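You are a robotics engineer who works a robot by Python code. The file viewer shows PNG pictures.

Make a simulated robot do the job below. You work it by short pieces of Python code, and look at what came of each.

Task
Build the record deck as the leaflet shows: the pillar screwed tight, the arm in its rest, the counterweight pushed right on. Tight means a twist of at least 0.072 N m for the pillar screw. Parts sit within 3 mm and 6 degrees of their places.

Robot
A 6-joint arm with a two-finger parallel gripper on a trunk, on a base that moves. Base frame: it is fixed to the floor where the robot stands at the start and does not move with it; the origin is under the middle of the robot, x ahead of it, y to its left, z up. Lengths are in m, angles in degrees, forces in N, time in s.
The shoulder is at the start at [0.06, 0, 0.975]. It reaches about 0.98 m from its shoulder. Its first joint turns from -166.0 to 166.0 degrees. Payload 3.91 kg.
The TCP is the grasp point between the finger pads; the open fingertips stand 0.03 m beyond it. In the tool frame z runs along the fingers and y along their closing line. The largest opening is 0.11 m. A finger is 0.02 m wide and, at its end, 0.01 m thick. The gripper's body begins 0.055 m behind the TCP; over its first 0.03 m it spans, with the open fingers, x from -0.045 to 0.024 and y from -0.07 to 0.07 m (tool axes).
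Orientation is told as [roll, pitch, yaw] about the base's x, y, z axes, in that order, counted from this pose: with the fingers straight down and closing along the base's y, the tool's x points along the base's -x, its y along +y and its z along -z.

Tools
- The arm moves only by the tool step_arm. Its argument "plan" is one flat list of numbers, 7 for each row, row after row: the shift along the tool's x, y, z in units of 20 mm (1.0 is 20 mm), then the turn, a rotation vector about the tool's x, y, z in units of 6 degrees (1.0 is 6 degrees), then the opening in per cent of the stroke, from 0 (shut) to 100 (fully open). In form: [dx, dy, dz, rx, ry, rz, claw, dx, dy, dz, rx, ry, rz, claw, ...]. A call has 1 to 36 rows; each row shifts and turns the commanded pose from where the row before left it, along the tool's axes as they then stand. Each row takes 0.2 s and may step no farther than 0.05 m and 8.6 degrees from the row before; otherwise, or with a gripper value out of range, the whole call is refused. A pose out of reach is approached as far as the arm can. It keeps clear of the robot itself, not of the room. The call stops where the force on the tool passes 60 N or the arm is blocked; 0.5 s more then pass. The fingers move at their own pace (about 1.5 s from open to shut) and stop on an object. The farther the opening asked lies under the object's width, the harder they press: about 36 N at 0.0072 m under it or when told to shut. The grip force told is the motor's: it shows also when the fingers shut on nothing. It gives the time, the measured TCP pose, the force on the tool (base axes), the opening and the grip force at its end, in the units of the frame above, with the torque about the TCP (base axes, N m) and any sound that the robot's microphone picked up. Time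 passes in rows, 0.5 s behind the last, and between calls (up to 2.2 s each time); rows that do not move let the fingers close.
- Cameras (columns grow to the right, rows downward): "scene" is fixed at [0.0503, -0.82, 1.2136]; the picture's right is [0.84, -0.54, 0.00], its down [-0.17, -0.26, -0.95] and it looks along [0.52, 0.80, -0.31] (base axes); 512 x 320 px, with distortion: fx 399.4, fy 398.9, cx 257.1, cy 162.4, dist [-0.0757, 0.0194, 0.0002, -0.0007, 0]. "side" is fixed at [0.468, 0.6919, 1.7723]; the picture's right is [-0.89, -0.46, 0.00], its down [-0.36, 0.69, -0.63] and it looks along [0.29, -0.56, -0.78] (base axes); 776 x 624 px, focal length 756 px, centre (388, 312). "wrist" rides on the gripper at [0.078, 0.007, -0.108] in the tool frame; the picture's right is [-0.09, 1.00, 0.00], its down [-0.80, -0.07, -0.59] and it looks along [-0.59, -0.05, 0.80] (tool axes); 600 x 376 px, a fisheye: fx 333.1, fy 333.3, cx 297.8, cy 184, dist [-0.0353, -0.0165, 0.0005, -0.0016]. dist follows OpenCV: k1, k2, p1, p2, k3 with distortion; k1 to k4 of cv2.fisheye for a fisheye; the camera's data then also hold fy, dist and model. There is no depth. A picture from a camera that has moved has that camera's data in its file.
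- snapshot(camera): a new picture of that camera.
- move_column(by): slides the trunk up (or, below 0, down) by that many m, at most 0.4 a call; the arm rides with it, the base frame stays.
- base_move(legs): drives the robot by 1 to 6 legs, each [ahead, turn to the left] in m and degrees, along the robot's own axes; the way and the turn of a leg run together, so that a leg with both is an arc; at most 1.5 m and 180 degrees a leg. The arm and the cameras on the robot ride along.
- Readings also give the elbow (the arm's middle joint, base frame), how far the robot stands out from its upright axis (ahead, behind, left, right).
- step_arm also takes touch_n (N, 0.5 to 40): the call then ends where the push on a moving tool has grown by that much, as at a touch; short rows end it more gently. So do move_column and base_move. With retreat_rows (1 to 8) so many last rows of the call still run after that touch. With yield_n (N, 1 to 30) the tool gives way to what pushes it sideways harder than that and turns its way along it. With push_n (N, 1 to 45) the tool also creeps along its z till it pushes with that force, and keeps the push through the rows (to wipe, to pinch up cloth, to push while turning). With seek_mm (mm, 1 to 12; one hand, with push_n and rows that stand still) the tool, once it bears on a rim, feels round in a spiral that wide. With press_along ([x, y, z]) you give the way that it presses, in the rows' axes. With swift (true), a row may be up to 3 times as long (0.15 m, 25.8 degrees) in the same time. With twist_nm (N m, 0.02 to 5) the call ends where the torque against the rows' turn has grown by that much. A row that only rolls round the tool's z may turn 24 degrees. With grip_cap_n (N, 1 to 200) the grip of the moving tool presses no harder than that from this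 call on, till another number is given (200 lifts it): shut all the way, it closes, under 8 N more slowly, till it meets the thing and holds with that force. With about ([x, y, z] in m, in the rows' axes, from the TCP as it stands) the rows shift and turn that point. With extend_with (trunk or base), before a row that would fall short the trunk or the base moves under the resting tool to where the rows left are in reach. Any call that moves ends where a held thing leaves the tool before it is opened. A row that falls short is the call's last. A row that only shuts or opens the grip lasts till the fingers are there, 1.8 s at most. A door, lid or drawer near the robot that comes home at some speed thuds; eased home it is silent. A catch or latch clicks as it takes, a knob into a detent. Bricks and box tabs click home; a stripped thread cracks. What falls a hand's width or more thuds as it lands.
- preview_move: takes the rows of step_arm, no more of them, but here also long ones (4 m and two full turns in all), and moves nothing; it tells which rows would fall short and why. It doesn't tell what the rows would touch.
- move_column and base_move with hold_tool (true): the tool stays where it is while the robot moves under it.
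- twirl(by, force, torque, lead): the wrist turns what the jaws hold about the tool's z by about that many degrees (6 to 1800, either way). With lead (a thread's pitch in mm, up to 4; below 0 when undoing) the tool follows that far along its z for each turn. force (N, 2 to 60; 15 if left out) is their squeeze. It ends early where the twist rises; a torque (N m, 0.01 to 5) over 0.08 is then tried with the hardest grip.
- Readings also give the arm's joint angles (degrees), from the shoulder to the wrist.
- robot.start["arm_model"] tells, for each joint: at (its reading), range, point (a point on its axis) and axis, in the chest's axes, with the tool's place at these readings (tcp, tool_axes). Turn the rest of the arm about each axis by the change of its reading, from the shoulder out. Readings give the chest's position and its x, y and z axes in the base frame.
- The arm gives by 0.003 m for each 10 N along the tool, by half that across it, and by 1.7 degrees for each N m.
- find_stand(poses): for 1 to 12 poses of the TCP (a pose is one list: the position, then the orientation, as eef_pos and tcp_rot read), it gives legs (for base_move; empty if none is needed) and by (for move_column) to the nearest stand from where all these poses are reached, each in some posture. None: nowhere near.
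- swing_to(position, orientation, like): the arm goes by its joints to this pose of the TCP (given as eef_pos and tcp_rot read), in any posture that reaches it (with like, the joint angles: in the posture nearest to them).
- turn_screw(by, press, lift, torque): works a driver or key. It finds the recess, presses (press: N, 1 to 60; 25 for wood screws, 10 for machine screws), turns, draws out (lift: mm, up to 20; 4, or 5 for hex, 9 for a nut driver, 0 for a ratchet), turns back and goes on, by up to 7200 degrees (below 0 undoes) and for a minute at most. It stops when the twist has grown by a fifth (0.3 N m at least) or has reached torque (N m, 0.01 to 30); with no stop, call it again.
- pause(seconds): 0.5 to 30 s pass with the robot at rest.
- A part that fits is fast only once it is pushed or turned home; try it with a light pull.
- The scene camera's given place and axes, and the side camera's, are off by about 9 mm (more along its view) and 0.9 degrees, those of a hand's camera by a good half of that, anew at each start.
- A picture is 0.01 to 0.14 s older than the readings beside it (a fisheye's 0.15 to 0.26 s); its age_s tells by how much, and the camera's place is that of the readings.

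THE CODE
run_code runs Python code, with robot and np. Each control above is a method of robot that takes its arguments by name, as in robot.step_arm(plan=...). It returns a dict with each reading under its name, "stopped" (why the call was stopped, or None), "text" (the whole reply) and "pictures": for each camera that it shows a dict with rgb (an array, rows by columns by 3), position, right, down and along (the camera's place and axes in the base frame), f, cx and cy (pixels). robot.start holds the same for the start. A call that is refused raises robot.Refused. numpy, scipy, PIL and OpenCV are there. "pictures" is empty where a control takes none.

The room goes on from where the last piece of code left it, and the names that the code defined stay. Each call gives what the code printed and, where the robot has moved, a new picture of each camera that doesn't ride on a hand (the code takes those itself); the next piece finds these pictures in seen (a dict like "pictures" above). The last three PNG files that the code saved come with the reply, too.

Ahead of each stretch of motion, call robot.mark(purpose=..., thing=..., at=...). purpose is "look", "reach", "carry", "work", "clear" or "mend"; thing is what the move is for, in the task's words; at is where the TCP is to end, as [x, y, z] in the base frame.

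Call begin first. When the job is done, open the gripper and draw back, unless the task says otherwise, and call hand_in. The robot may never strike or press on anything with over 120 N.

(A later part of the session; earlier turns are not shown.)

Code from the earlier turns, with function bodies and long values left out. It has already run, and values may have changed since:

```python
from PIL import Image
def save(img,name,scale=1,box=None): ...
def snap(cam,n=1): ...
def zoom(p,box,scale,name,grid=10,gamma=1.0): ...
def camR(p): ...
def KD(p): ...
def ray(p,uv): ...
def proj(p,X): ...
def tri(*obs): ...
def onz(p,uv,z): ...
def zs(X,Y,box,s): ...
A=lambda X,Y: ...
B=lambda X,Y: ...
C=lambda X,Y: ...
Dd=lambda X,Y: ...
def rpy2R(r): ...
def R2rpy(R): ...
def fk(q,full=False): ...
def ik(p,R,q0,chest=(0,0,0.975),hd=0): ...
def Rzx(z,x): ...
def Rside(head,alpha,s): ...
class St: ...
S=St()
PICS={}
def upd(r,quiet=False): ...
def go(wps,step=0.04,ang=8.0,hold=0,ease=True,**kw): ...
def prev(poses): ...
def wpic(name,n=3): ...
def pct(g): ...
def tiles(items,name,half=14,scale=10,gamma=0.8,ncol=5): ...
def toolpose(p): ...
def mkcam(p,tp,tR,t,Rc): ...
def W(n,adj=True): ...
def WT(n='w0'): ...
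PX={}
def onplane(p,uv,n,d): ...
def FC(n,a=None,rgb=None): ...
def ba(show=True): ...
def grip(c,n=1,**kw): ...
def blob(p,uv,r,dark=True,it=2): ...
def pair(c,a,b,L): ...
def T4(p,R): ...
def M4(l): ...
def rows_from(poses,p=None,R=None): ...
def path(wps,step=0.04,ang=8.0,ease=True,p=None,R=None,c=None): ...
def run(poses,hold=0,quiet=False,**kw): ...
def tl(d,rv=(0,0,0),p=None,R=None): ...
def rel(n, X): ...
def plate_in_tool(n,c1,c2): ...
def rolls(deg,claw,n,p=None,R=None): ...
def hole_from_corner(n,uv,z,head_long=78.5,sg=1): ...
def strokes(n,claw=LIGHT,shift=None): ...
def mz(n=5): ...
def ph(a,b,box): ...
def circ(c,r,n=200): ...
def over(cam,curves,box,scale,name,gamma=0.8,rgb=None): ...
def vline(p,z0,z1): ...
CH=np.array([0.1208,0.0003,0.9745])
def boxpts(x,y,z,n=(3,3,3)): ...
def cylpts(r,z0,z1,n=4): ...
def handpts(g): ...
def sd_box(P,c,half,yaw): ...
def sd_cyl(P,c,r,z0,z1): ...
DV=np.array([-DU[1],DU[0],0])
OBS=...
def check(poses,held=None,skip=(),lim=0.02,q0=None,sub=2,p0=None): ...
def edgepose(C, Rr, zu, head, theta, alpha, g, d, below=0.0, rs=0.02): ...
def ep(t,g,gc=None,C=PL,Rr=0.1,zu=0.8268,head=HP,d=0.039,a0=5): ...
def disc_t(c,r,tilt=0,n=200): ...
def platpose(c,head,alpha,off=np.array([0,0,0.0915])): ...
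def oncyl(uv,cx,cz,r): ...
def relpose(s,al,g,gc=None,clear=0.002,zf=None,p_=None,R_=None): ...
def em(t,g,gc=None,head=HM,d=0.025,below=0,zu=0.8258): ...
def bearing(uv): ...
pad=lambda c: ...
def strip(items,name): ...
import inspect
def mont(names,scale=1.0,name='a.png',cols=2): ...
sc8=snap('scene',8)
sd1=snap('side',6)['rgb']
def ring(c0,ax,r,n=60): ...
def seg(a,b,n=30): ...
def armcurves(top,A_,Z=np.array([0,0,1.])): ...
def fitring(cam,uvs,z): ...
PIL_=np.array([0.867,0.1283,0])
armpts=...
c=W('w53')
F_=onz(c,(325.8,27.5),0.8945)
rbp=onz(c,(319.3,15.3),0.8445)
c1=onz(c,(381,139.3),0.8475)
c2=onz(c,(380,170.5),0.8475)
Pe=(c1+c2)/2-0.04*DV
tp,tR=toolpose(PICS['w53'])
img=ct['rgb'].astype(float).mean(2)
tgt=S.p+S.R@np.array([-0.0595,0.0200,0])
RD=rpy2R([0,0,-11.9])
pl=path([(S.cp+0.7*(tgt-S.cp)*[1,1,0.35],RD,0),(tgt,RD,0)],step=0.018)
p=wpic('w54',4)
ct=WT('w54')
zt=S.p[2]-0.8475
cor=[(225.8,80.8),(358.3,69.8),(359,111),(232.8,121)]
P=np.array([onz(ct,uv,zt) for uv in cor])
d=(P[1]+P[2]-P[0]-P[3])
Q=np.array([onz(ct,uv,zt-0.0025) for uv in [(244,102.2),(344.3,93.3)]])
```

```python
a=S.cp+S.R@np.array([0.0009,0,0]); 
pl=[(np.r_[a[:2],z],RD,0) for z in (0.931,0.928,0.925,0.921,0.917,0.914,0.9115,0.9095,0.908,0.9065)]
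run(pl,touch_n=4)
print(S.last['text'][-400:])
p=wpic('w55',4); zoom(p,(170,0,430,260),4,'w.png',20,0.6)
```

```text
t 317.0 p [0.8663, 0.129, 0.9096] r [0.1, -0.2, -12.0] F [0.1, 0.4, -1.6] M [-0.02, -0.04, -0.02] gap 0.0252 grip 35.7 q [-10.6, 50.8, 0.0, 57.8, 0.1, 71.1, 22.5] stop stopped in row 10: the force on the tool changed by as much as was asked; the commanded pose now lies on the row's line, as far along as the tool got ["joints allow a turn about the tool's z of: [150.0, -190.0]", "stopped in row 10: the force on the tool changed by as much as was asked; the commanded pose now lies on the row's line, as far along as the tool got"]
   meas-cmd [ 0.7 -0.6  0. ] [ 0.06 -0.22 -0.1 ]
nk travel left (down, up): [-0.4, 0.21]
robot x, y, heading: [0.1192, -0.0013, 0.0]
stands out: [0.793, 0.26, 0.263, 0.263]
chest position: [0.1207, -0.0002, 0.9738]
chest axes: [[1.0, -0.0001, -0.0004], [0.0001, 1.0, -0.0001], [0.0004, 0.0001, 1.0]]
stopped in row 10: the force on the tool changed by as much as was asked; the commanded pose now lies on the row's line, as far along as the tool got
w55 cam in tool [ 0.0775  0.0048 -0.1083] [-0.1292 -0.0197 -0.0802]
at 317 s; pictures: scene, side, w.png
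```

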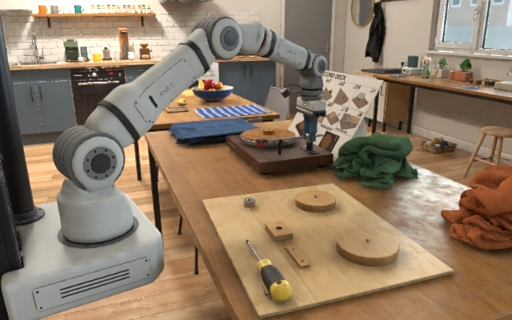

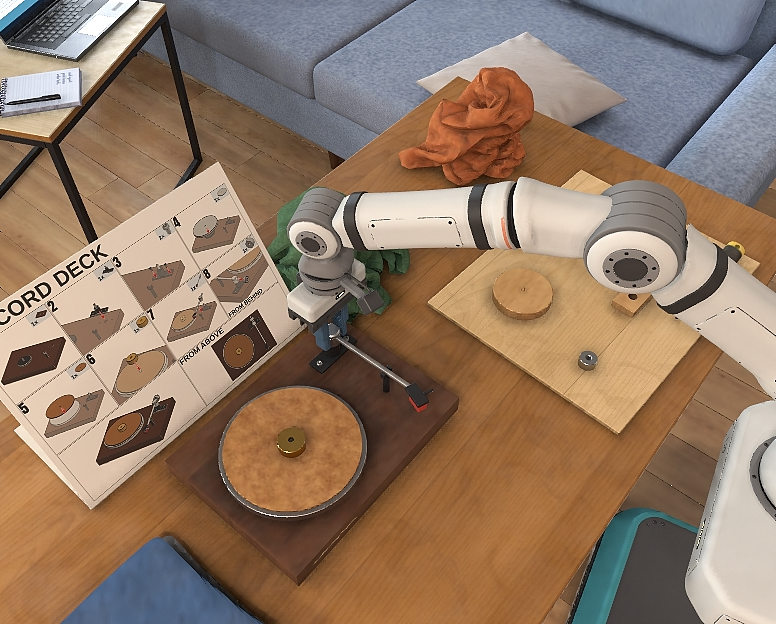

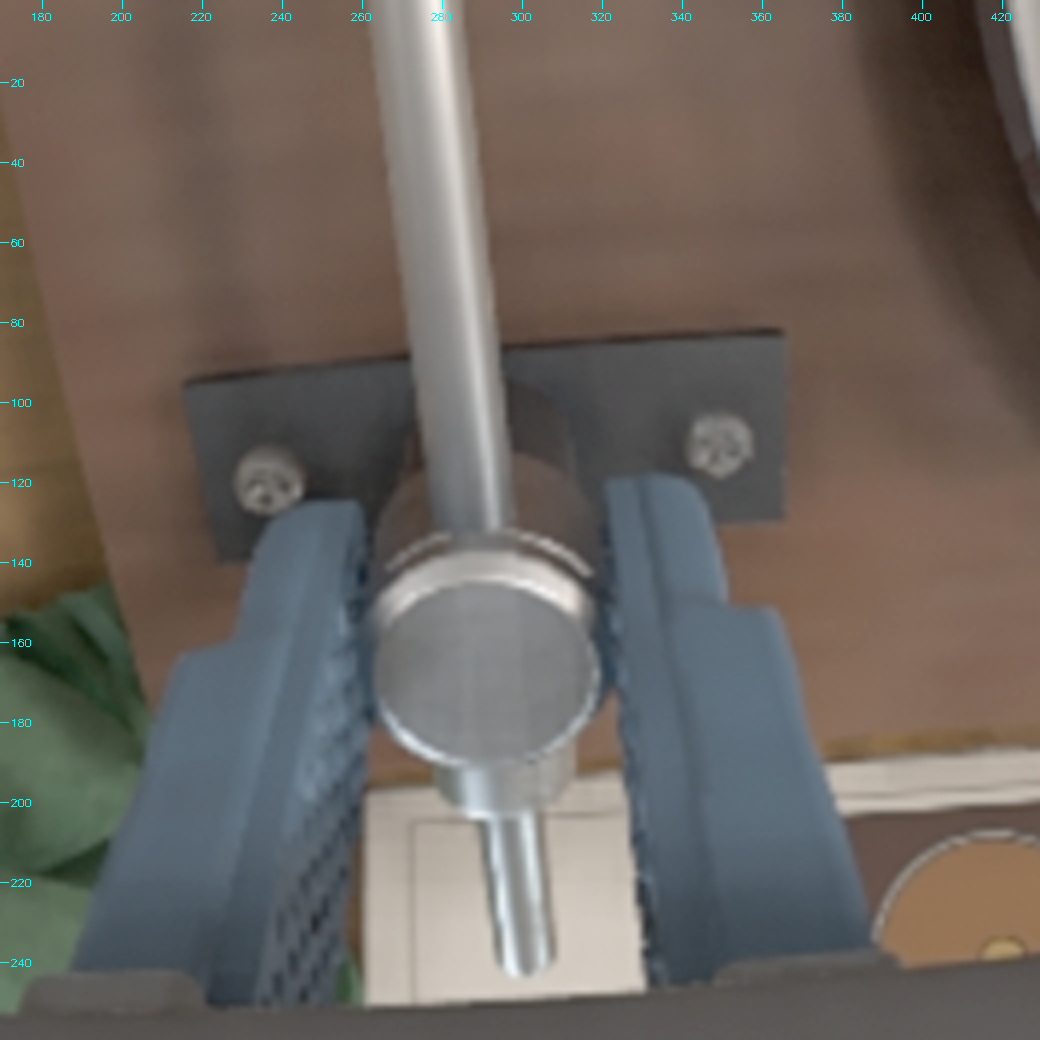

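```python
sd2=snap('side',8); sc2=snap('scene',8)
a=zoom(sd1,(360,345,415,400),10,'a.png',10,0.6); b=zoom(sd2,(360,345,415,400),10,'a.png',10,0.6)
Image.fromarray(np.hstack([a,b])).save('a.png')
a=zoom(sc8,(245,120,325,165),12,'b.png',10,0.6); b=zoom(sc2,(245,120,325,165),12,'b.png',10,0.6)
Image.fromarray(np.vstack([a,b])).save('b.png')
cs=FC('sd',rgb=sd2['rgb']); T=S.p+S.R@np.array([0,0,0.0095]); Ax=S.R[:,0]
fk_=np.array([F_+DV*s+[0,0,dz] for s in (-.007,.007) for dz in np.linspace(-.007,0,6)])
over(cs,armcurves(T,Ax)+[(fk_,(0,255,255))],(310,310,440,420),8,'c.png',0.6)
```

```text
at 317 s; pictures: a.png, b.png, c.png
```

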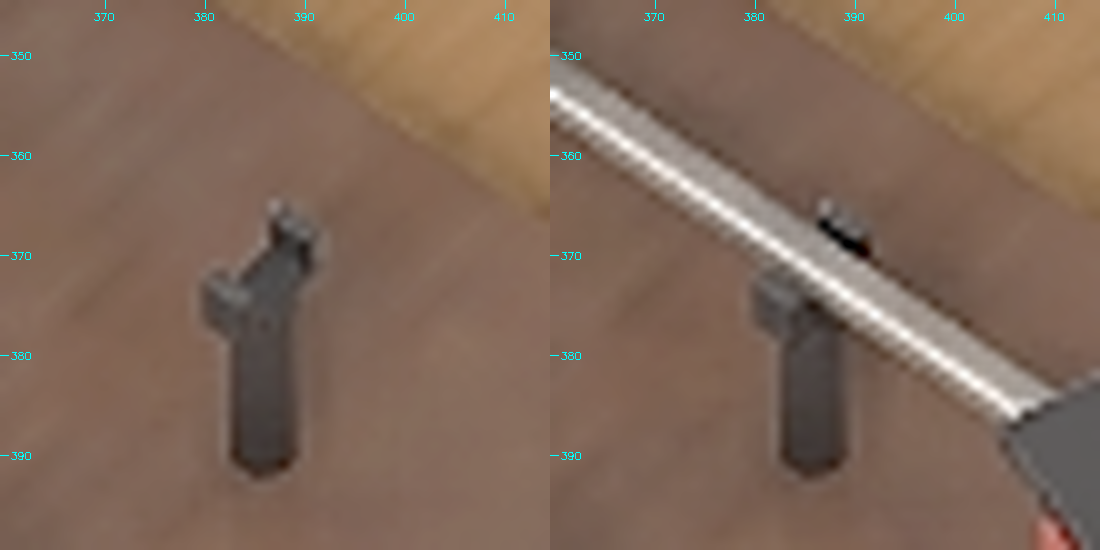

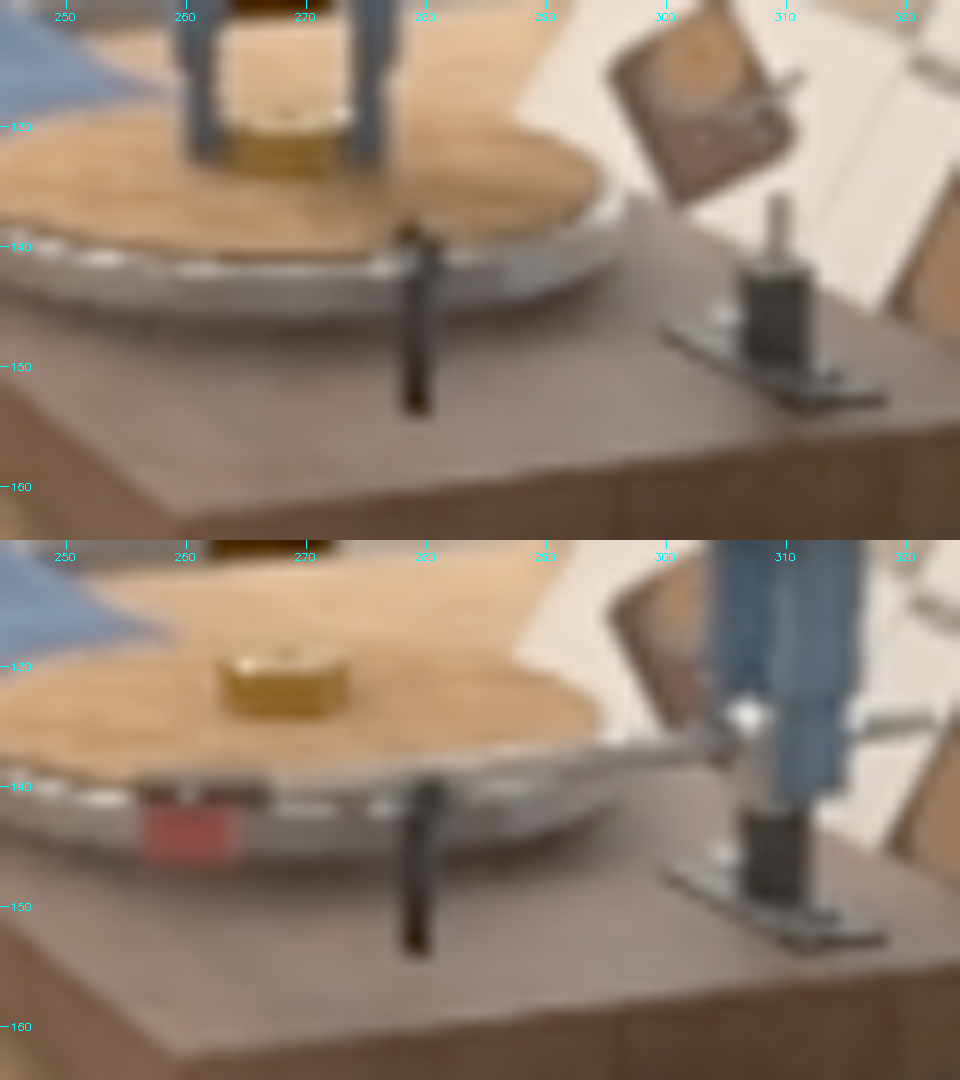

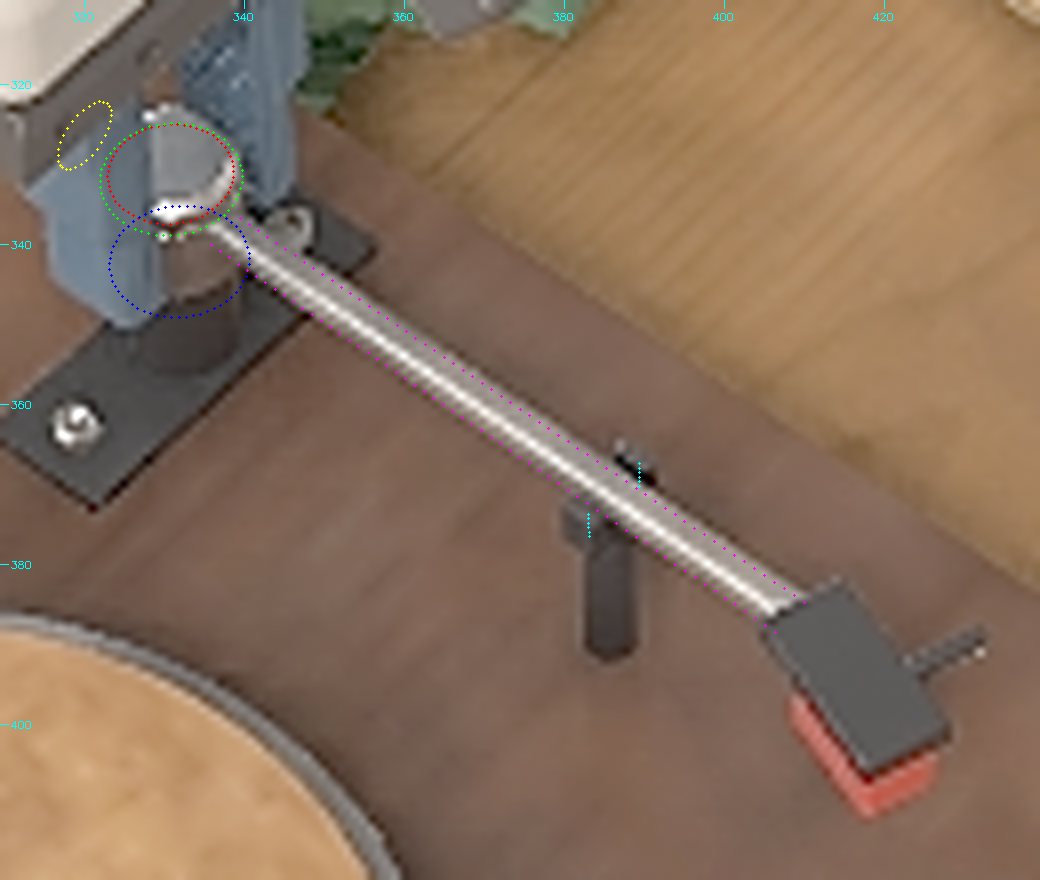

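```python
ct=WT('w55'); TP55=S.p.copy(); TR55=S.R.copy()
# tube top at the hub's wall
d=ray(ct,(287.5,132.2)); o=ct['position']; t=(0.013-o[0])/d[0]; print('tube top at hub',o+t*d)
for z in (0.015,0.016,0.017,0.018):
    print(z,'tube w',np.linalg.norm(onz(ct,(261.7,5),z)-onz(ct,(285.7,5),z)).round(4),'stub w',np.linalg.norm(onz(ct,(292.8,230),z)-onz(ct,(307.3,229),z)).round(4),'collar top',onz(ct,(295,204.2),z-0.007).round(4),'stub end top',onz(ct,(301,243.7),z-0.0037).round(4))
for n in ('w46','w47','w2','w3'):
    print(n,proj(W(n),PX['cw']))
def cwc(top,r=0.014,h=0.018): return [(ring(top,[0,0,1],r,50),(255,0,0)),(ring(top-[0,0,h],[0,0,1],r,50),(0,0,255)),(ring(top,[0,0,1],.004,20),(0,255,0))]
ims=[]
for cam in (W('w46'),W('w2'),W('w3'),FC('sd',rgb=sd2['rgb']),FC('sc',rgb=sc2['rgb'])):
    u=proj(cam,PX['cw']-[0,0,.009]).astype(int); hw=40 if len(ims)==0 else 25 if len(ims)<3 else 20 if len(ims)==3 else 10
    over(cam,cwc(PX['cw']),(u[0]-hw,u[1]-hw,u[0]+hw,u[1]+hw),200//hw,'a.png'); ims.append(np.array(Image.open('a.png')))
ims.append(np.zeros_like(ims[0]))
Image.fromarray(np.vstack([np.hstack(ims[:3]),np.hstack(ims[3:])])).save('a.png')
zoom(ct['rgb'],(265,180,325,255),12,'b.png',5,0.8)
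```

```text
tube top at hub [ 0.013  -0.0003  0.0157]
0.015 tube w 0.0081 stub w 0.007 collar top [-0.0171 -0.0001  0.008 ] stub end top [-0.045   0.0001  0.0113]
0.016 tube w 0.0081 stub w 0.0071 collar top [-0.018  -0.0002  0.009 ] stub end top [-0.0461  0.      0.0123]
0.017 tube w 0.0082 stub w 0.0071 collar top [-0.0188 -0.0003  0.01  ] stub end top [-0.0471 -0.0001  0.0133]
0.018 tube w 0.0083 stub w 0.0072 collar top [-0.0196 -0.0004  0.011 ] stub end top [-0.0482 -0.0002  0.0143]
w46 [319.6089 192.485 ]
w47 [322.8675 239.291 ]
w2 [352.1466  94.3715]
w3 [493.8209  86.581 ]
at 317 s; pictures: a.png, b.png
```

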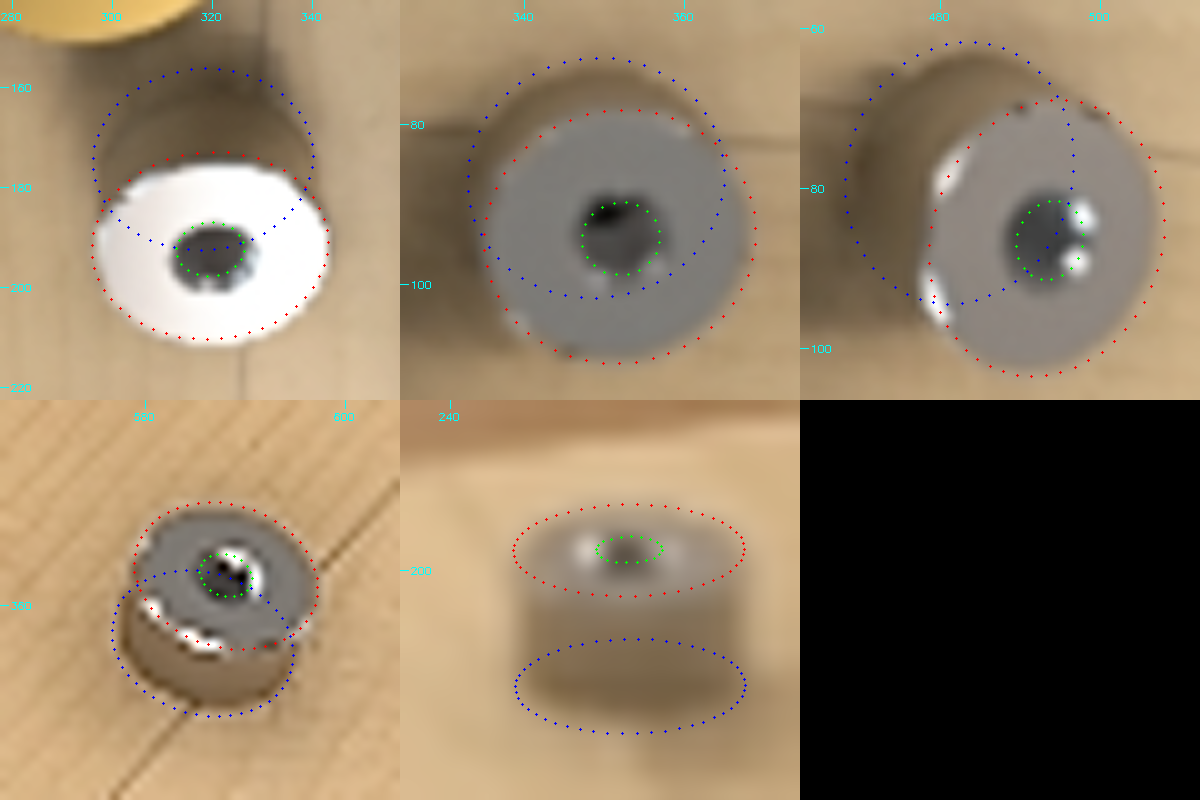

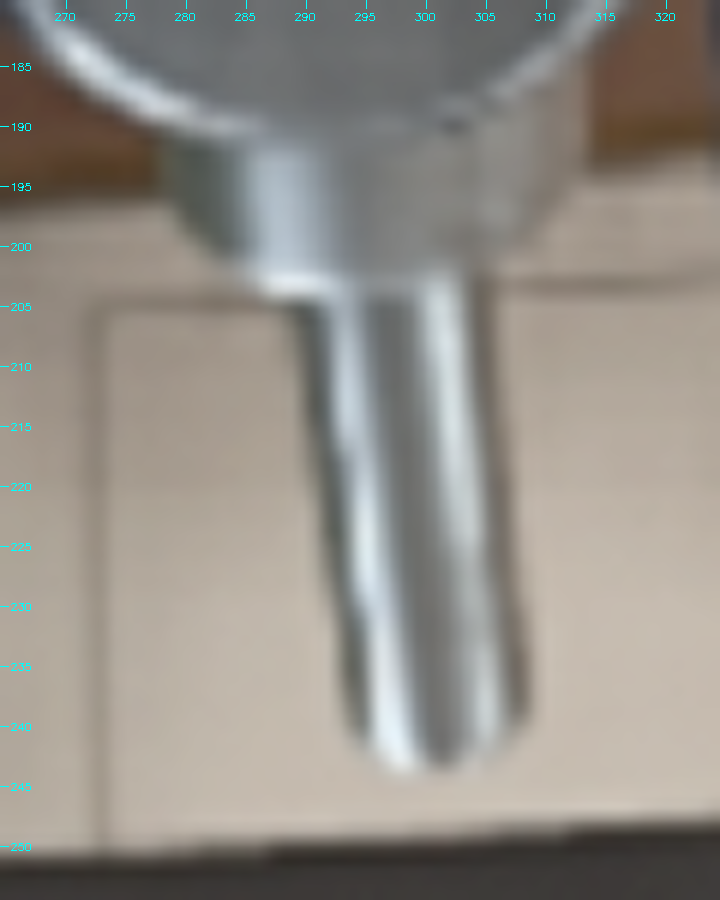

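```python
X,res=tri((W('w46'),(319.9,193.6)),(W('w2'),(351.5,94.3)),(W('w3'),(493.2,86.7)),(FC('sd'),(588.2,357.4)),(FC('sc'),(248.8,199.4))); print(X,res)
CW=X.copy()
HD=TP55+TR55@np.array([0,0,0.019]); AX=-TR55[:,0].copy(); AX[2]=0; AX/=np.linalg.norm(AX); LV=np.cross([0,0,1],AX); print('hub axis pt',HD,AX)
yaw=np.degrees(np.arctan2(AX[1],AX[0]))
OBS['arm']=lambda P:np.minimum.reduce([sd_cyl(P,HD,0.013,0.873,0.9),sd_box(P,HD-0.0475*AX,np.array([0.0975,0.004,0.004]),yaw),sd_box(P,HD-0.163*AX+[0,0,-.005],np.array([0.02,0.027,0.011]),yaw)])
OBS['cw']=lambda P:sd_cyl(P,CW,0.014,0.80,CW[2])
def Rtilt(yaw,beta):  # beta>0: fingers point away from the robot
    return rpy2R([0,-beta,yaw])
print(Rtilt(0,30)[:,2])
for gam in (50,55):
  for yw in (-12,0,10):
    Rp=Rtilt(yw,-gam); pg=CW-Rp@np.array([0,0,0.020])
    print('--',gam,yw,pg.round(4)); q=ik(pg,Rp,np.array([10,30,0,120,0,90,10.]),CH)[0]
    check([(pg,Rp,40)],q0=q,p0=(pg+[0,0,.001],Rp,40),lim=0.03)
  Rq=Rtilt(yaw,90-gam)
  for s in (0.058,0.021):
    pq=HD+s*AX-Rq@np.array([0,0,0.020]); print('place',gam,s,pq.round(4)); check([(pq,Rq,25)],p0=(pq+[0,0,.001],Rq,25),held=(0.027,np.array([[0,0,-0.05]])),lim=0.04,q0=ik(pq,Rq,S.q,CH)[0])
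```

```text
[ 0.5217 -0.0601  0.823 ] [array([-0.1, -1.6]), array([ 0.6, -0.3]), array([ 0.3, -0.5]), array([-0.1, -0.1]), array([ 0.1, -0.2])]
hub axis pt [0.8664 0.129  0.8906] [ 0.9781 -0.2079  0.    ]
[ 0.5    0.    -0.866]
-- 50 -12 [ 0.5367 -0.0633  0.8359]
Traceback (most recent call last):
  File "code103", line 13, in <module>
    print('--',gam,yw,pg.round(4)); q=ik(pg,Rp,np.array([10,30,0,120,0,90,10.]),CH)[0]
                                      ~~^^^^^^^^^^^^^^^^^^^^^^^^^^^^^^^^^^^^^^^^^^^
  File "code6", line 15, in ik
    s=least_squares(f,np.array(q0,float)[J],x_scale=50); q=np.zeros(7); q[J]=s.x
  File "code6", line 14, in f
    q=np.zeros(7); q[J]=x; a,b=fk(q); return np.r_[(a-pl)*5,Rot.from_matrix(b@Rl.T).as_rotvec()]
                               ~~^^^
  File "code6", line 8, in fk
    Ri=Rot.from_rotvec(AX[i]/np.linalg.norm(AX[i])*np.radians(q[i]-q_at[i])).as_matrix()
       ~~~~~~~~~~~~~~~^^^^^^^^^^^^^^^^^^^^^^^^^^^^^^^^^^^^^^^^^^^^^^^^^^^^^^
ValueError: Expected `rot_vec` to have shape (3,) or (N, 3), got ()
at 317 s; pictures: none, as the robot has not moved
```

```python
UA=AX.copy()
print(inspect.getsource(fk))
AX=np.array(robot.start['arm_model']['axis'],float)
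def gl(fn,seen_=None):
    out=set(n for n in fn.__code__.co_names if n in globals() and not callable(globals()[n]) and not inspect.ismodule(globals()[n]))
    for k in fn.__code__.co_consts:
        if inspect.iscode(k): out|=set(n for n in k.co_names if n in globals() and not callable(globals()[n]) and not inspect.ismodule(globals()[n]))
    return out
for n in ['fk','ik','W','WT','FC','toolpose','mkcam','rel','check','rows_from','upd','rpy2R','R2rpy','wpic','proj','ray','onz','KD','sd_box','sd_cyl']: print(n,gl(globals()[n]))
for k,fn in OBS.items(): print(k,gl(fn))
p_,R_=fk(S.q); print(p_+CH,S.p)
```

```text
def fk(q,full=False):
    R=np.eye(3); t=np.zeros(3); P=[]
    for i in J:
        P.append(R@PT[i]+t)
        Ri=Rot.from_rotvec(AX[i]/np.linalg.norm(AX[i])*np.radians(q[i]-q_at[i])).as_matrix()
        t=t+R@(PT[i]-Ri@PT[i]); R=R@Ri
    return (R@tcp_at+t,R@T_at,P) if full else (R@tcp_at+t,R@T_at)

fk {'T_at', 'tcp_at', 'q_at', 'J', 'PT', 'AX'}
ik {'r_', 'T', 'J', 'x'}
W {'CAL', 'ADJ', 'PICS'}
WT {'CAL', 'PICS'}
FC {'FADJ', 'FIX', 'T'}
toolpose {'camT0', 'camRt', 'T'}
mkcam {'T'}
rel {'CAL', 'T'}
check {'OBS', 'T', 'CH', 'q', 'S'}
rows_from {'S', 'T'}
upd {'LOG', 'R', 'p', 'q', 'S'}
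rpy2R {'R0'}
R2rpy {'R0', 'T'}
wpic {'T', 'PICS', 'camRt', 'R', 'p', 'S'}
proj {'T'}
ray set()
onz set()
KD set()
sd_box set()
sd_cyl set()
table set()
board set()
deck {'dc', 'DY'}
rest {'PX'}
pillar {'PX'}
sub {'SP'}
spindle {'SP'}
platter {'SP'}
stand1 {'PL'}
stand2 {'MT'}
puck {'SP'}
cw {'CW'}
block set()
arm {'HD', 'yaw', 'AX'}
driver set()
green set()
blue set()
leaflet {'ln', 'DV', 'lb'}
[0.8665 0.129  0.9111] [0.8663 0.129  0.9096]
at 317 s; pictures: none, as the robot has not moved
```

```python
YAWD=float(np.degrees(np.arctan2(UA[1],UA[0]))); print(YAWD)
OBS['arm']=lambda P:np.minimum.reduce([sd_cyl(P,HD,0.013,0.873,0.9),sd_box(P,HD-0.0475*UA,np.array([0.0975,0.004,0.004]),YAWD),sd_box(P,HD-0.163*UA+[0,0,-.003],np.array([0.02,0.027,0.011]),YAWD)])
for gam in (50,55):
  for yw in (-12,0,10):
    Rp=Rtilt(yw,-gam); pg=CW-Rp@np.array([0,0,0.020])
    print('--',gam,yw,pg.round(4)); q=ik(pg,Rp,np.array([10,30,0,120,0,90,10.]),CH)[0]
    check([(pg,Rp,40)],q0=q,p0=(pg+[0,0,.001],Rp,40),lim=0.03)
  Rq=Rtilt(YAWD,90-gam)
  for s in (0.058,0.021):
    pq=HD+s*UA-Rq@np.array([0,0,0.020]); print('place',gam,s,pq.round(4)); check([(pq,Rq,25)],p0=(pq+[0,0,.001],Rq,25),held=(0.027,np.array([[0,0,-0.05]])),lim=0.04,q0=ik(pq,Rq,S.q,CH)[0])
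```

```text
-12.0
-- 50 -12 [ 0.5367 -0.0633  0.8359]
q min [ 11.  40.   0. 107.   1.  83.   1.] max [ 11.  40.   0. 107.   1.  83.   1.] end [ 11.  40.   0. 107.   1.  83.   1.] max step 0
[((0.0025, 1), ('fin+1', 'board')), ((0.0025, 1), ('fin-1', 'board')), ((0.008, 1), ('fin+1', 'cw')), ((0.008, 1), ('fin+1', 'table')), ((0.008, 1), ('fin-1', 'cw')), ((0.008, 1), ('fin-1', 'table')), ((0.0233, 1), ('body', 'stand1'))]
-- 50 0 [ 0.537  -0.0601  0.8359]
q min [  7.  40.   0. 107.  -5.  83.  -4.] max [  7.  40.   0. 107.  -5.  83.  -4.] end [  7.  40.   0. 107.  -5.  83.  -4.] max step 0
[((0.0025, 1), ('fin+1', 'board')), ((0.0025, 1), ('fin-1', 'board')), ((0.008, 1), ('fin+1', 'cw')), ((0.008, 1), ('fin+1', 'table')), ((0.008, 1), ('fin-1', 'cw')), ((0.008, 1), ('fin-1', 'table')), ((0.027800000000000002, 1), ('body', 'stand1'))]
-- 50 10 [ 0.5368 -0.0574  0.8359]
q min [  3.  39.   0. 109. -10.  82.  -7.] max [  3.  39.   0. 109. -10.  82.  -7.] end [  3.  39.   0. 109. -10.  82.  -7.] max step 0
[((0.0025, 1), ('fin+1', 'board')), ((0.0025, 1), ('fin-1', 'board')), ((0.008, 1), ('fin+1', 'cw')), ((0.008, 1), ('fin+1', 'table')), ((0.008, 1), ('fin-1', 'cw')), ((0.008, 1), ('fin-1', 'table'))]
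place 50 0.058 [0.9105 0.1196 0.9059]
q min [-14.  42.   0.  84. -44.  24.  62.] max [-14.  42.   0.  84. -44.  24.  62.] end [-14.  42.   0.  84. -44.  24.  62.] max step 0
[((0.0095, 1), ('fin+1', 'arm')), ((0.0095, 1), ('fin-1', 'arm')), ((0.0155, 1), ('cam', 'rest')), ((0.016399999999999998, 1), ('cam', 'arm')), ((0.0253, 1), ('fin-1', 'pillar')), ((0.026199999999999998, 1), ('fin+1', 'pillar')), ((0.030899999999999997, 1), ('fin+1', 'deck')), ((0.030899999999999997, 1), ('fin-1', 'deck')), ((0.032, 1), ('body', 'arm')), ((0.039, 1), ('body', 'pillar'))]
place 50 0.021 [0.8743 0.1273 0.9059]
q min [-15.  38.   0.  91. -52.  22.  71.] max [-15.  38.   0.  91. -52.  22.  71.] end [-15.  38.   0.  91. -52.  22.  71.] max step 0
[((0.0006, 1), ('fin+1', 'arm')), ((0.0006, 1), ('fin-1', 'arm')), ((0.0022, 1), ('fin-1', 'pillar')), ((0.0045, 1), ('fin+1', 'pillar')), ((0.012, 1), ('cam', 'arm')), ((0.030899999999999997, 1), ('fin+1', 'deck')), ((0.030899999999999997, 1), ('fin-1', 'deck')), ((0.0314, 1), ('cam', 'rest')), ((0.037399999999999996, 1), ('body', 'arm'))]
-- 55 -12 [ 0.5377 -0.0635  0.8345]
q min [ 11.  43.   0. 105.   1.  88.   1.] max [ 11.  43.   0. 105.   1.  88.   1.] end [ 11.  43.   0. 105.   1.  88.   1.] max step 0
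[((0.0027, 1), ('fin+1', 'board')), ((0.0027, 1), ('fin-1', 'board')), ((0.008, 1), ('fin+1', 'cw')), ((0.008, 1), ('fin-1', 'cw')), ((0.008199999999999999, 1), ('fin+1', 'table')), ((0.008199999999999999, 1), ('fin-1', 'table')), ((0.0173, 1), ('body', 'stand1')), ((0.0286, 1), ('body', 'board'))]
-- 55 0 [ 0.5381 -0.0601  0.8345]
q min [  7.  43.   0. 105.  -5.  87.  -4.] max [  7.  43.   0. 105.  -5.  87.  -4.] end [  7.  43.   0. 105.  -5.  87.  -4.] max step 0
[((0.0027, 1), ('fin+1', 'board')), ((0.0027, 1), ('fin-1', 'board')), ((0.008, 1), ('fin+1', 'cw')), ((0.008, 1), ('fin-1', 'cw')), ((0.008199999999999999, 1), ('fin+1', 'table')), ((0.008199999999999999, 1), ('fin-1', 'table')), ((0.023100000000000002, 1), ('body', 'stand1')), ((0.0286, 1), ('body', 'board'))]
-- 55 10 [ 0.5379 -0.0573  0.8345]
q min [  3.  42.   0. 106. -11.  86.  -7.] max [  3.  42.   0. 106. -11.  86.  -7.] end [  3.  42.   0. 106. -11.  86.  -7.] max step 0
[((0.0027, 1), ('fin+1', 'board')), ((0.0027, 1), ('fin-1', 'board')), ((0.008, 1), ('fin+1', 'cw')), ((0.008, 1), ('fin-1', 'cw')), ((0.008199999999999999, 1), ('fin+1', 'table')), ((0.008199999999999999, 1), ('fin-1', 'table')), ((0.0286, 1), ('body', 'board')), ((0.0295, 1), ('body', 'stand1'))]
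place 55 0.058 [0.9119 0.1193 0.907 ]
q min [-13.  43.   0.  80. -31.  29.  48.] max [-13.  43.   0.  80. -31.  29.  48.] end [-13.  43.   0.  80. -31.  29.  48.] max step 0
[((0.0095, 1), ('fin+1', 'arm')), ((0.0095, 1), ('fin-1', 'arm')), ((0.027899999999999998, 1), ('fin-1', 'pillar')), ((0.0287, 1), ('fin+1', 'pillar')), ((0.0297, 1), ('cam', 'rest')), ((0.0303, 1), ('cam', 'arm')), ((0.030899999999999997, 1), ('fin+1', 'deck')), ((0.030899999999999997, 1), ('fin-1', 'deck')), ((0.037700000000000004, 1), ('body', 'arm'))]
place 55 0.021 [0.8757 0.127  0.907 ]
q min [-15.  39.   0.  88. -36.  26.  55.] max [-15.  39.   0.  88. -36.  26.  55.] end [-15.  39.   0.  88. -36.  26.  55.] max step 0
[((0.0007, 1), ('fin+1', 'arm')), ((0.0007, 1), ('fin-1', 'arm')), ((0.0029, 1), ('fin-1', 'pillar')), ((0.004900000000000001, 1), ('fin+1', 'pillar')), ((0.0263, 1), ('cam', 'arm')), ((0.030899999999999997, 1), ('fin+1', 'deck')), ((0.030899999999999997, 1), ('fin-1', 'deck')), ((0.038799999999999994, 1), ('cam', 'rest'))]
at 317 s; pictures: none, as the robot has not moved
```

```python
GAM=57; Rp=Rtilt(0,-GAM); pg=CW-Rp@np.array([0,0,0.020]); print(pg)
p0=S.cp.copy()
pl=path([(p0+[0,0,0.028],RD,40),(p0+[-0.03,-0.03,0.06],Rtilt(-11,-3),40),([0.68,0.0,0.965],Rtilt(-5,-32),40),(pg+[0.008,0,0.04],Rp,40)],step=0.036,ang=7,c=40)
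print(len(pl)); check(pl,p0=(S.cp,S.cR,40),lim=0.03); prev(pl)
robot.mark(purpose='work',thing='arm',at=[float(p0[0]),float(p0[1]),0.909])
run([(p0-[0,0,dz],RD,0) for dz in (0.001,0.002,0.003)],touch_n=7)
```

```text
[ 0.5385 -0.0601  0.8339]
14
q min [-11.  35.   0.  56.  -5.  73.  -4.] max [  6.  50.   0. 103.   3.  96.  23.] end [  6.  40.   0. 103.  -5.  94.  -4.] max step [2. 4. 0. 6. 2. 4. 3.]
[((0.0086, 1), ('fin-1', 'arm')), ((0.0094, 1), ('fin+1', 'arm')), ((0.0094, 1), ('fin-1', 'pillar')), ((0.0127, 1), ('fin+1', 'pillar')), ((0.026699999999999998, 14), ('fin+1', 'cw')), ((0.026699999999999998, 14), ('fin-1', 'cw'))]
14 rows: every row is in reach
t 317.8 p [0.8656, 0.1278, 0.909] r [0.1, -0.2, -12.0] F [2.7, -1.7, 2.5] M [-0.02, -0.02, 0.0] gap 0.0252 grip 36.3 q [-10.6, 50.9, 0.0, 58.0, 0.1, 70.9, 22.6] stop None ["joints allow a turn about the tool's z of: [150.0, -190.0]"]
   meas-cmd [ 0.  -1.8  2.4] [ 0.06 -0.22 -0.1 ]
at 318 s; pictures: scene, side
```

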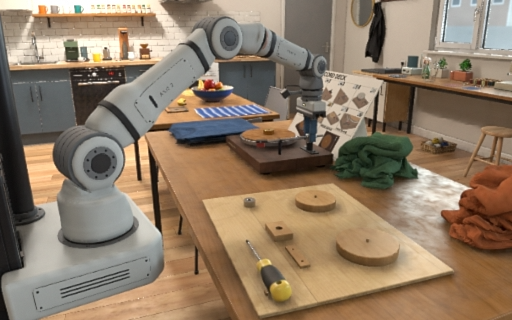

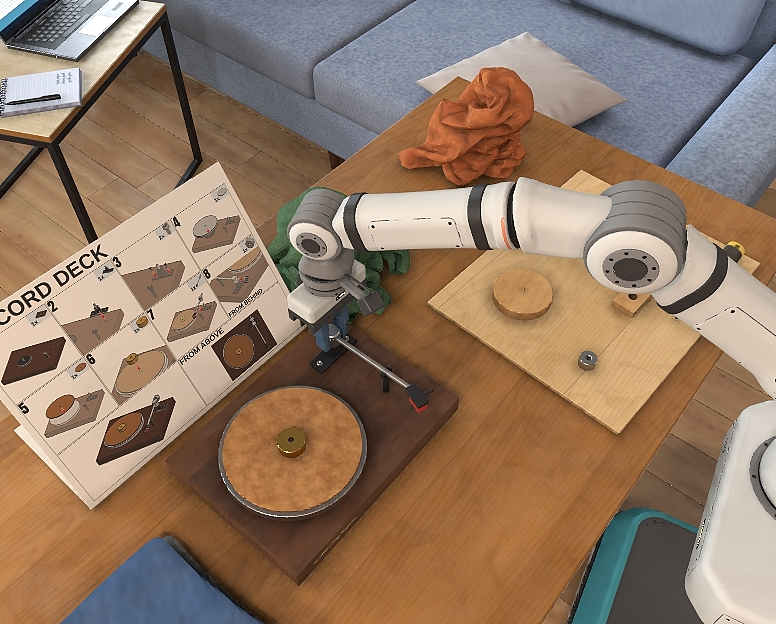

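```python
HD[2]=0.9093-0.019; HD[:2]=[0.8661,0.1286]
robot.mark(purpose='clear',thing='arm',at=[float(x) for x in pl[1][0]])
grip(40)
assert S.gap>0.04
pl=path([(p0+[0,0,0.028],RD,40),(p0+[-0.03,-0.03,0.06],Rtilt(-11,-3),40),([0.68,0.0,0.965],Rtilt(-5,-32),40),(pg+[0.008,0,0.04],Rp,40)],step=0.036,ang=7,c=40)
run(pl[:2],quiet=True)
robot.mark(purpose='reach',thing='counterweight',at=[float(x) for x in pg])
run(pl[2:],hold=2)
p=wpic('w56',4); zoom(p,(0,0,600,376),2,'w.png',50)
```

```text
t 318.6 p [0.8655, 0.127, 0.9077] r [0.1, -0.1, -12.0] F [-0.2, -0.2, 0.5] M [0.02, 0.03, 0.01] gap 0.0441 grip 0.1 q [-10.6, 50.9, 0.0, 58.2, 0.1, 70.7, 22.6] stop None ['mean force: [0.62, -0.61, 0.92]', "joints allow a turn about the tool's z of: [150.0, -190.0]"]
t 322.7 p [0.5476, -0.0603, 0.876] r [0.0, 56.8, -0.1] F [-0.4, 0.7, 1.2] M [0.01, 0.01, 0.03] gap 0.0441 grip 0.0 q [6.5, 39.9, 0.0, 102.6, -5.3, 94.2, -3.9] stop None ['mean force: [0.11, 0.14, 0.3]', "joints allow a turn about the tool's z of: [170.0, -160.0]"]
   meas-cmd [ 1.1 -0.2  2.1] [-0.  -0.2 -0.1]
w56 cam in tool [ 0.0769  0.0061 -0.1061] [-0.0176  0.0605  0.0046]
at 323 s; pictures: scene, side, w.png
```

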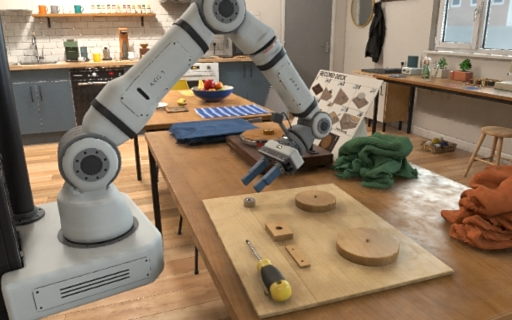

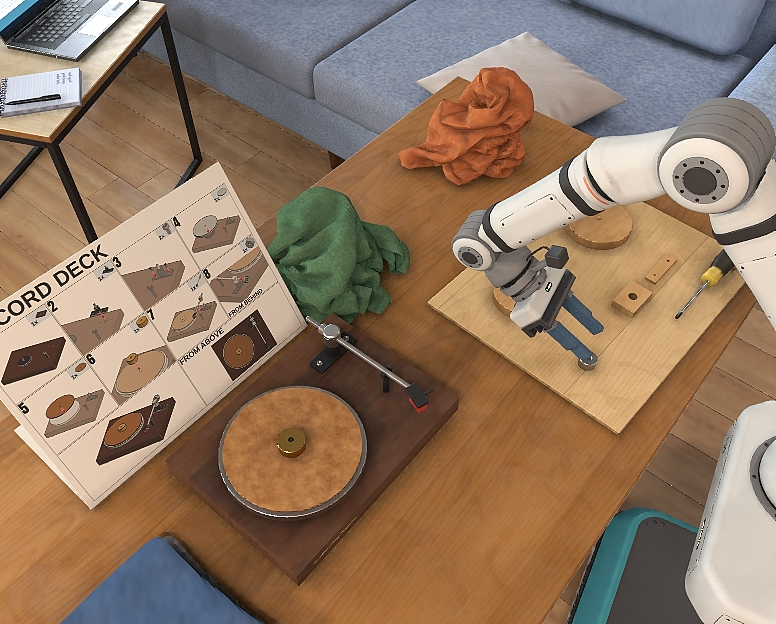

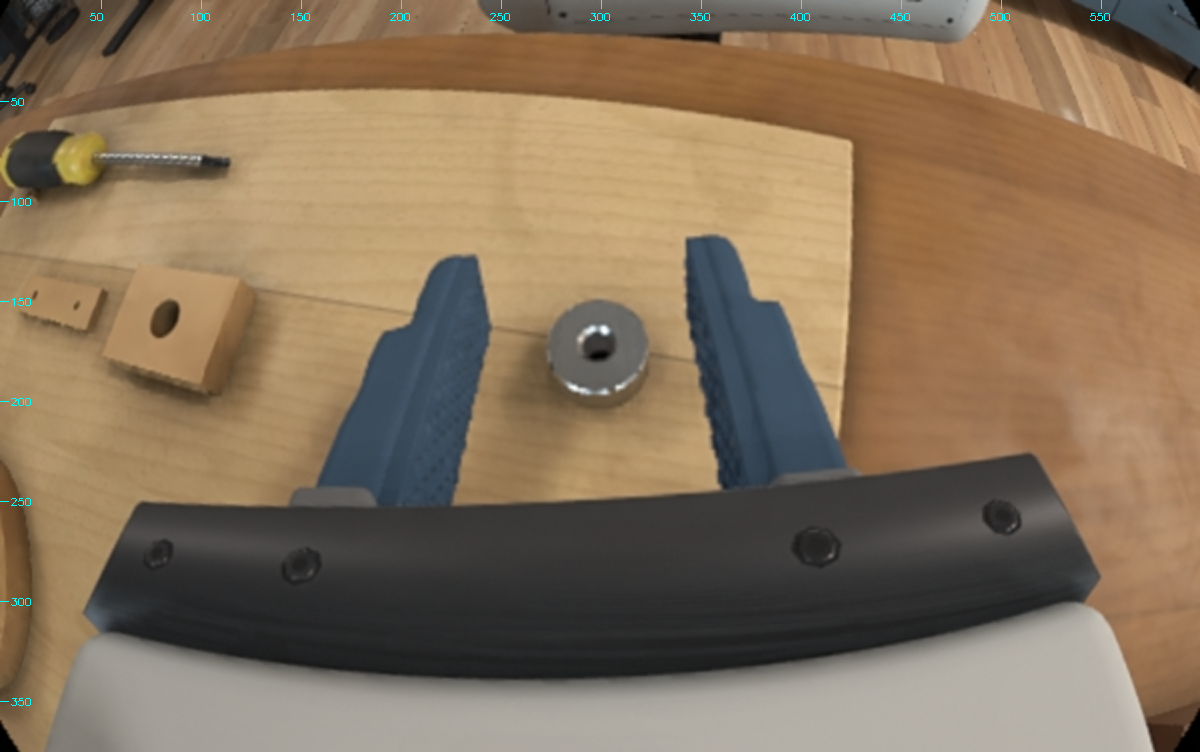

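```python
c=W('w56'); sd3=snap('side',8)['rgb']; sc3=snap('scene',8)['rgb']
over(c,cwc(CW,0.014,0.0175),(260,135,340,215),10,'a.png',0.8)
X,res=tri((c,(299.3,172.3)),(W('w46'),(319.9,193.6)),(W('w2'),(351.5,94.3)),(W('w3'),(493.2,86.7)),(FC('sd'),(588.2,357.4)),(FC('sc'),(248.8,199.4))); print(X,res)
for z in (0.8215,0.823): X=onz(c,(299.3,172.3),z); print(X,rel('w56',X))
zoom(sd3,(295,305,445,420),7,'b.png',10,0.7)
zoom(sc3,(245,120,335,165),12,'c.png',10,0.7)
```

```text
[ 0.5219 -0.0599  0.8228] [array([-0.5, -0.9]), array([-0.4, -1.6]), array([ 0.8, -0.2]), array([ 0.4, -0.4]), array([-0.3, -0. ]), array([ 0.1, -0.2])]
[ 0.5219 -0.0597  0.8215] [-0.0301  0.0006  0.0507]
[ 0.5225 -0.0596  0.823 ] [-0.0292  0.0007  0.0494]
at 323 s; pictures: a.png, b.png, c.png
```

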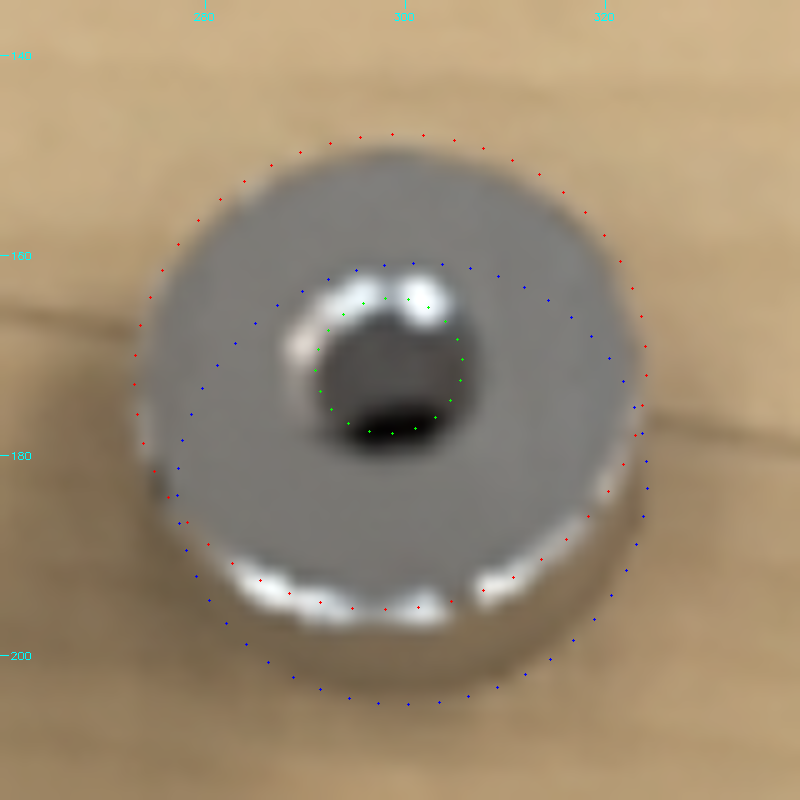

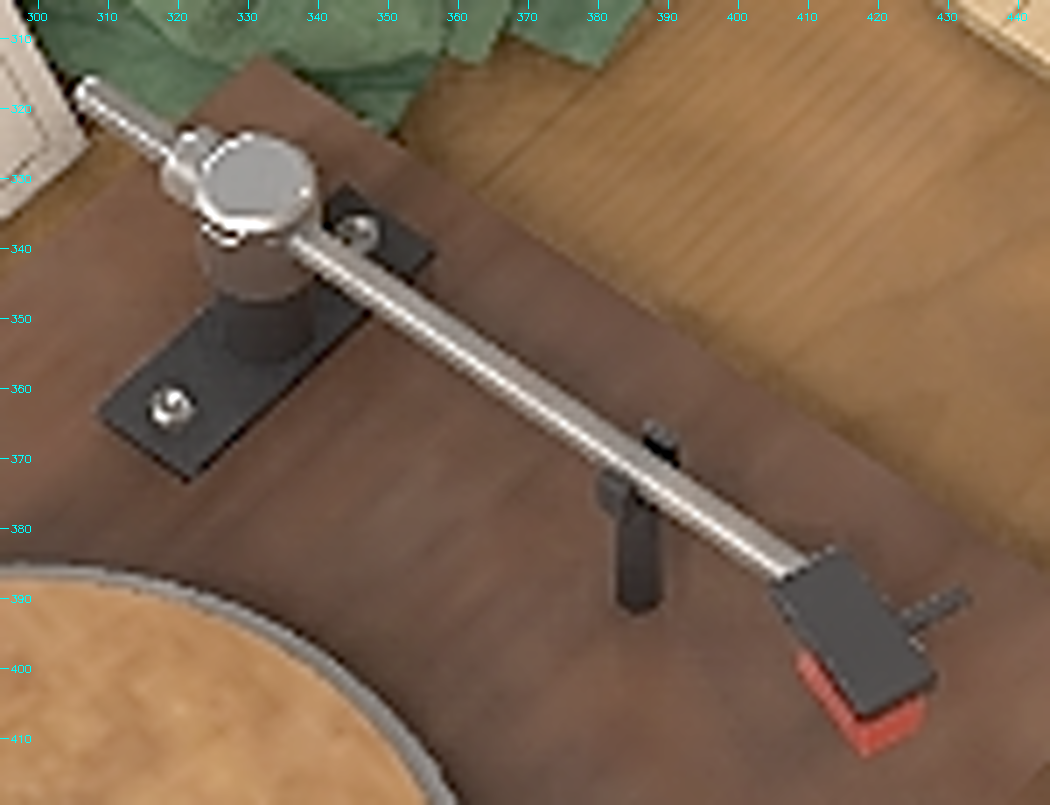

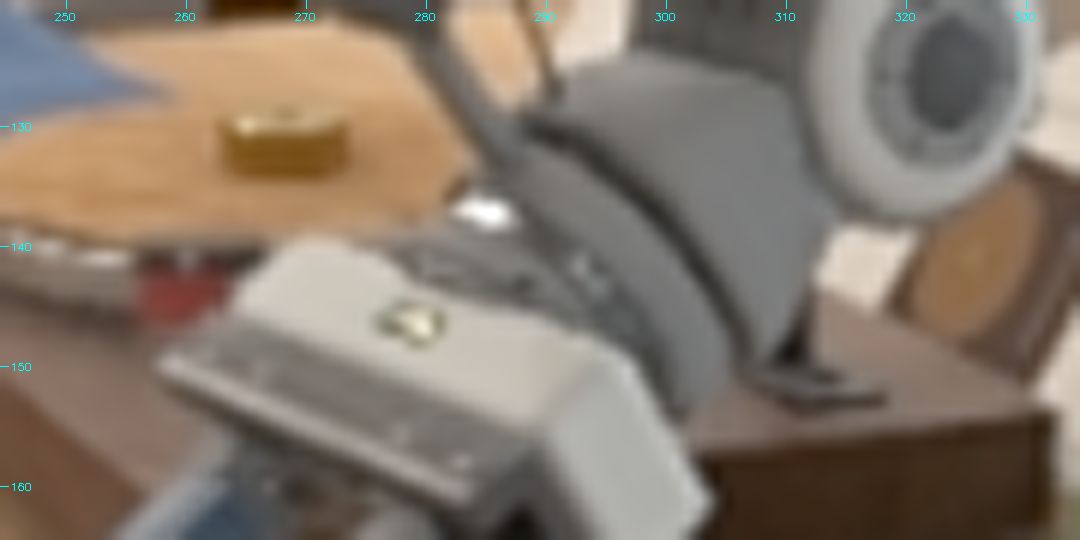

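```python
CW=np.array([0.522,-0.0598,0.8222])
tgt=np.array([0.5388-0.0006,-0.0597,0.8339-0.0013])
go([(tgt,Rp,35)],step=0.016,touch_n=4)
if S.last['stopped'] is None and abs(S.p[2]-0.8339)<0.002:
    grip(0); grip(0,2)
p=wpic('w57',4); zoom(p,(170,60,430,260),4,'w.png',20,0.8)
```

```text
t 324.9 p [0.5373, -0.059, 0.8329] r [-0.1, 56.9, -0.2] F [0.3, 0.9, 1.0] M [0.01, 0.0, 0.02] gap 0.0394 grip 0.0 q [6.5, 43.7, 0.0, 104.2, -5.4, 88.9, -3.3] stop None ["joints allow a turn about the tool's z of: [170.0, -160.0]"]
   meas-cmd [-0.9  0.7  0.3] [-0.05 -0.1  -0.12]
t 325.6 p [0.5375, -0.0589, 0.8328] r [-0.1, 56.9, -0.1] F [-0.2, 0.2, 0.1] M [0.0, -0.04, -0.03] gap 0.0269 grip 35.5 q [6.5, 43.7, 0.0, 104.2, -5.4, 89.0, -3.4] stop None ['mean force: [-0.21, 0.02, 0.26]', "joints allow a turn about the tool's z of: [170.0, -160.0]"]
t 326.0 p [0.5375, -0.0589, 0.8328] r [-0.1, 56.9, -0.1] F [0.3, 0.7, 0.2] M [0.01, 0.06, -0.02] gap 0.0269 grip 36.3 q [6.5, 43.7, 0.0, 104.2, -5.4, 89.0, -3.4] stop None ['mean force: [0.05, 0.41, 0.25]', "joints allow a turn about the tool's z of: [170.0, -160.0]"]
w57 cam in tool [ 0.078  0.006 -0.108] [-0.0494  0.0797 -0.0317]
at 326 s; pictures: scene, side, w.png
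```

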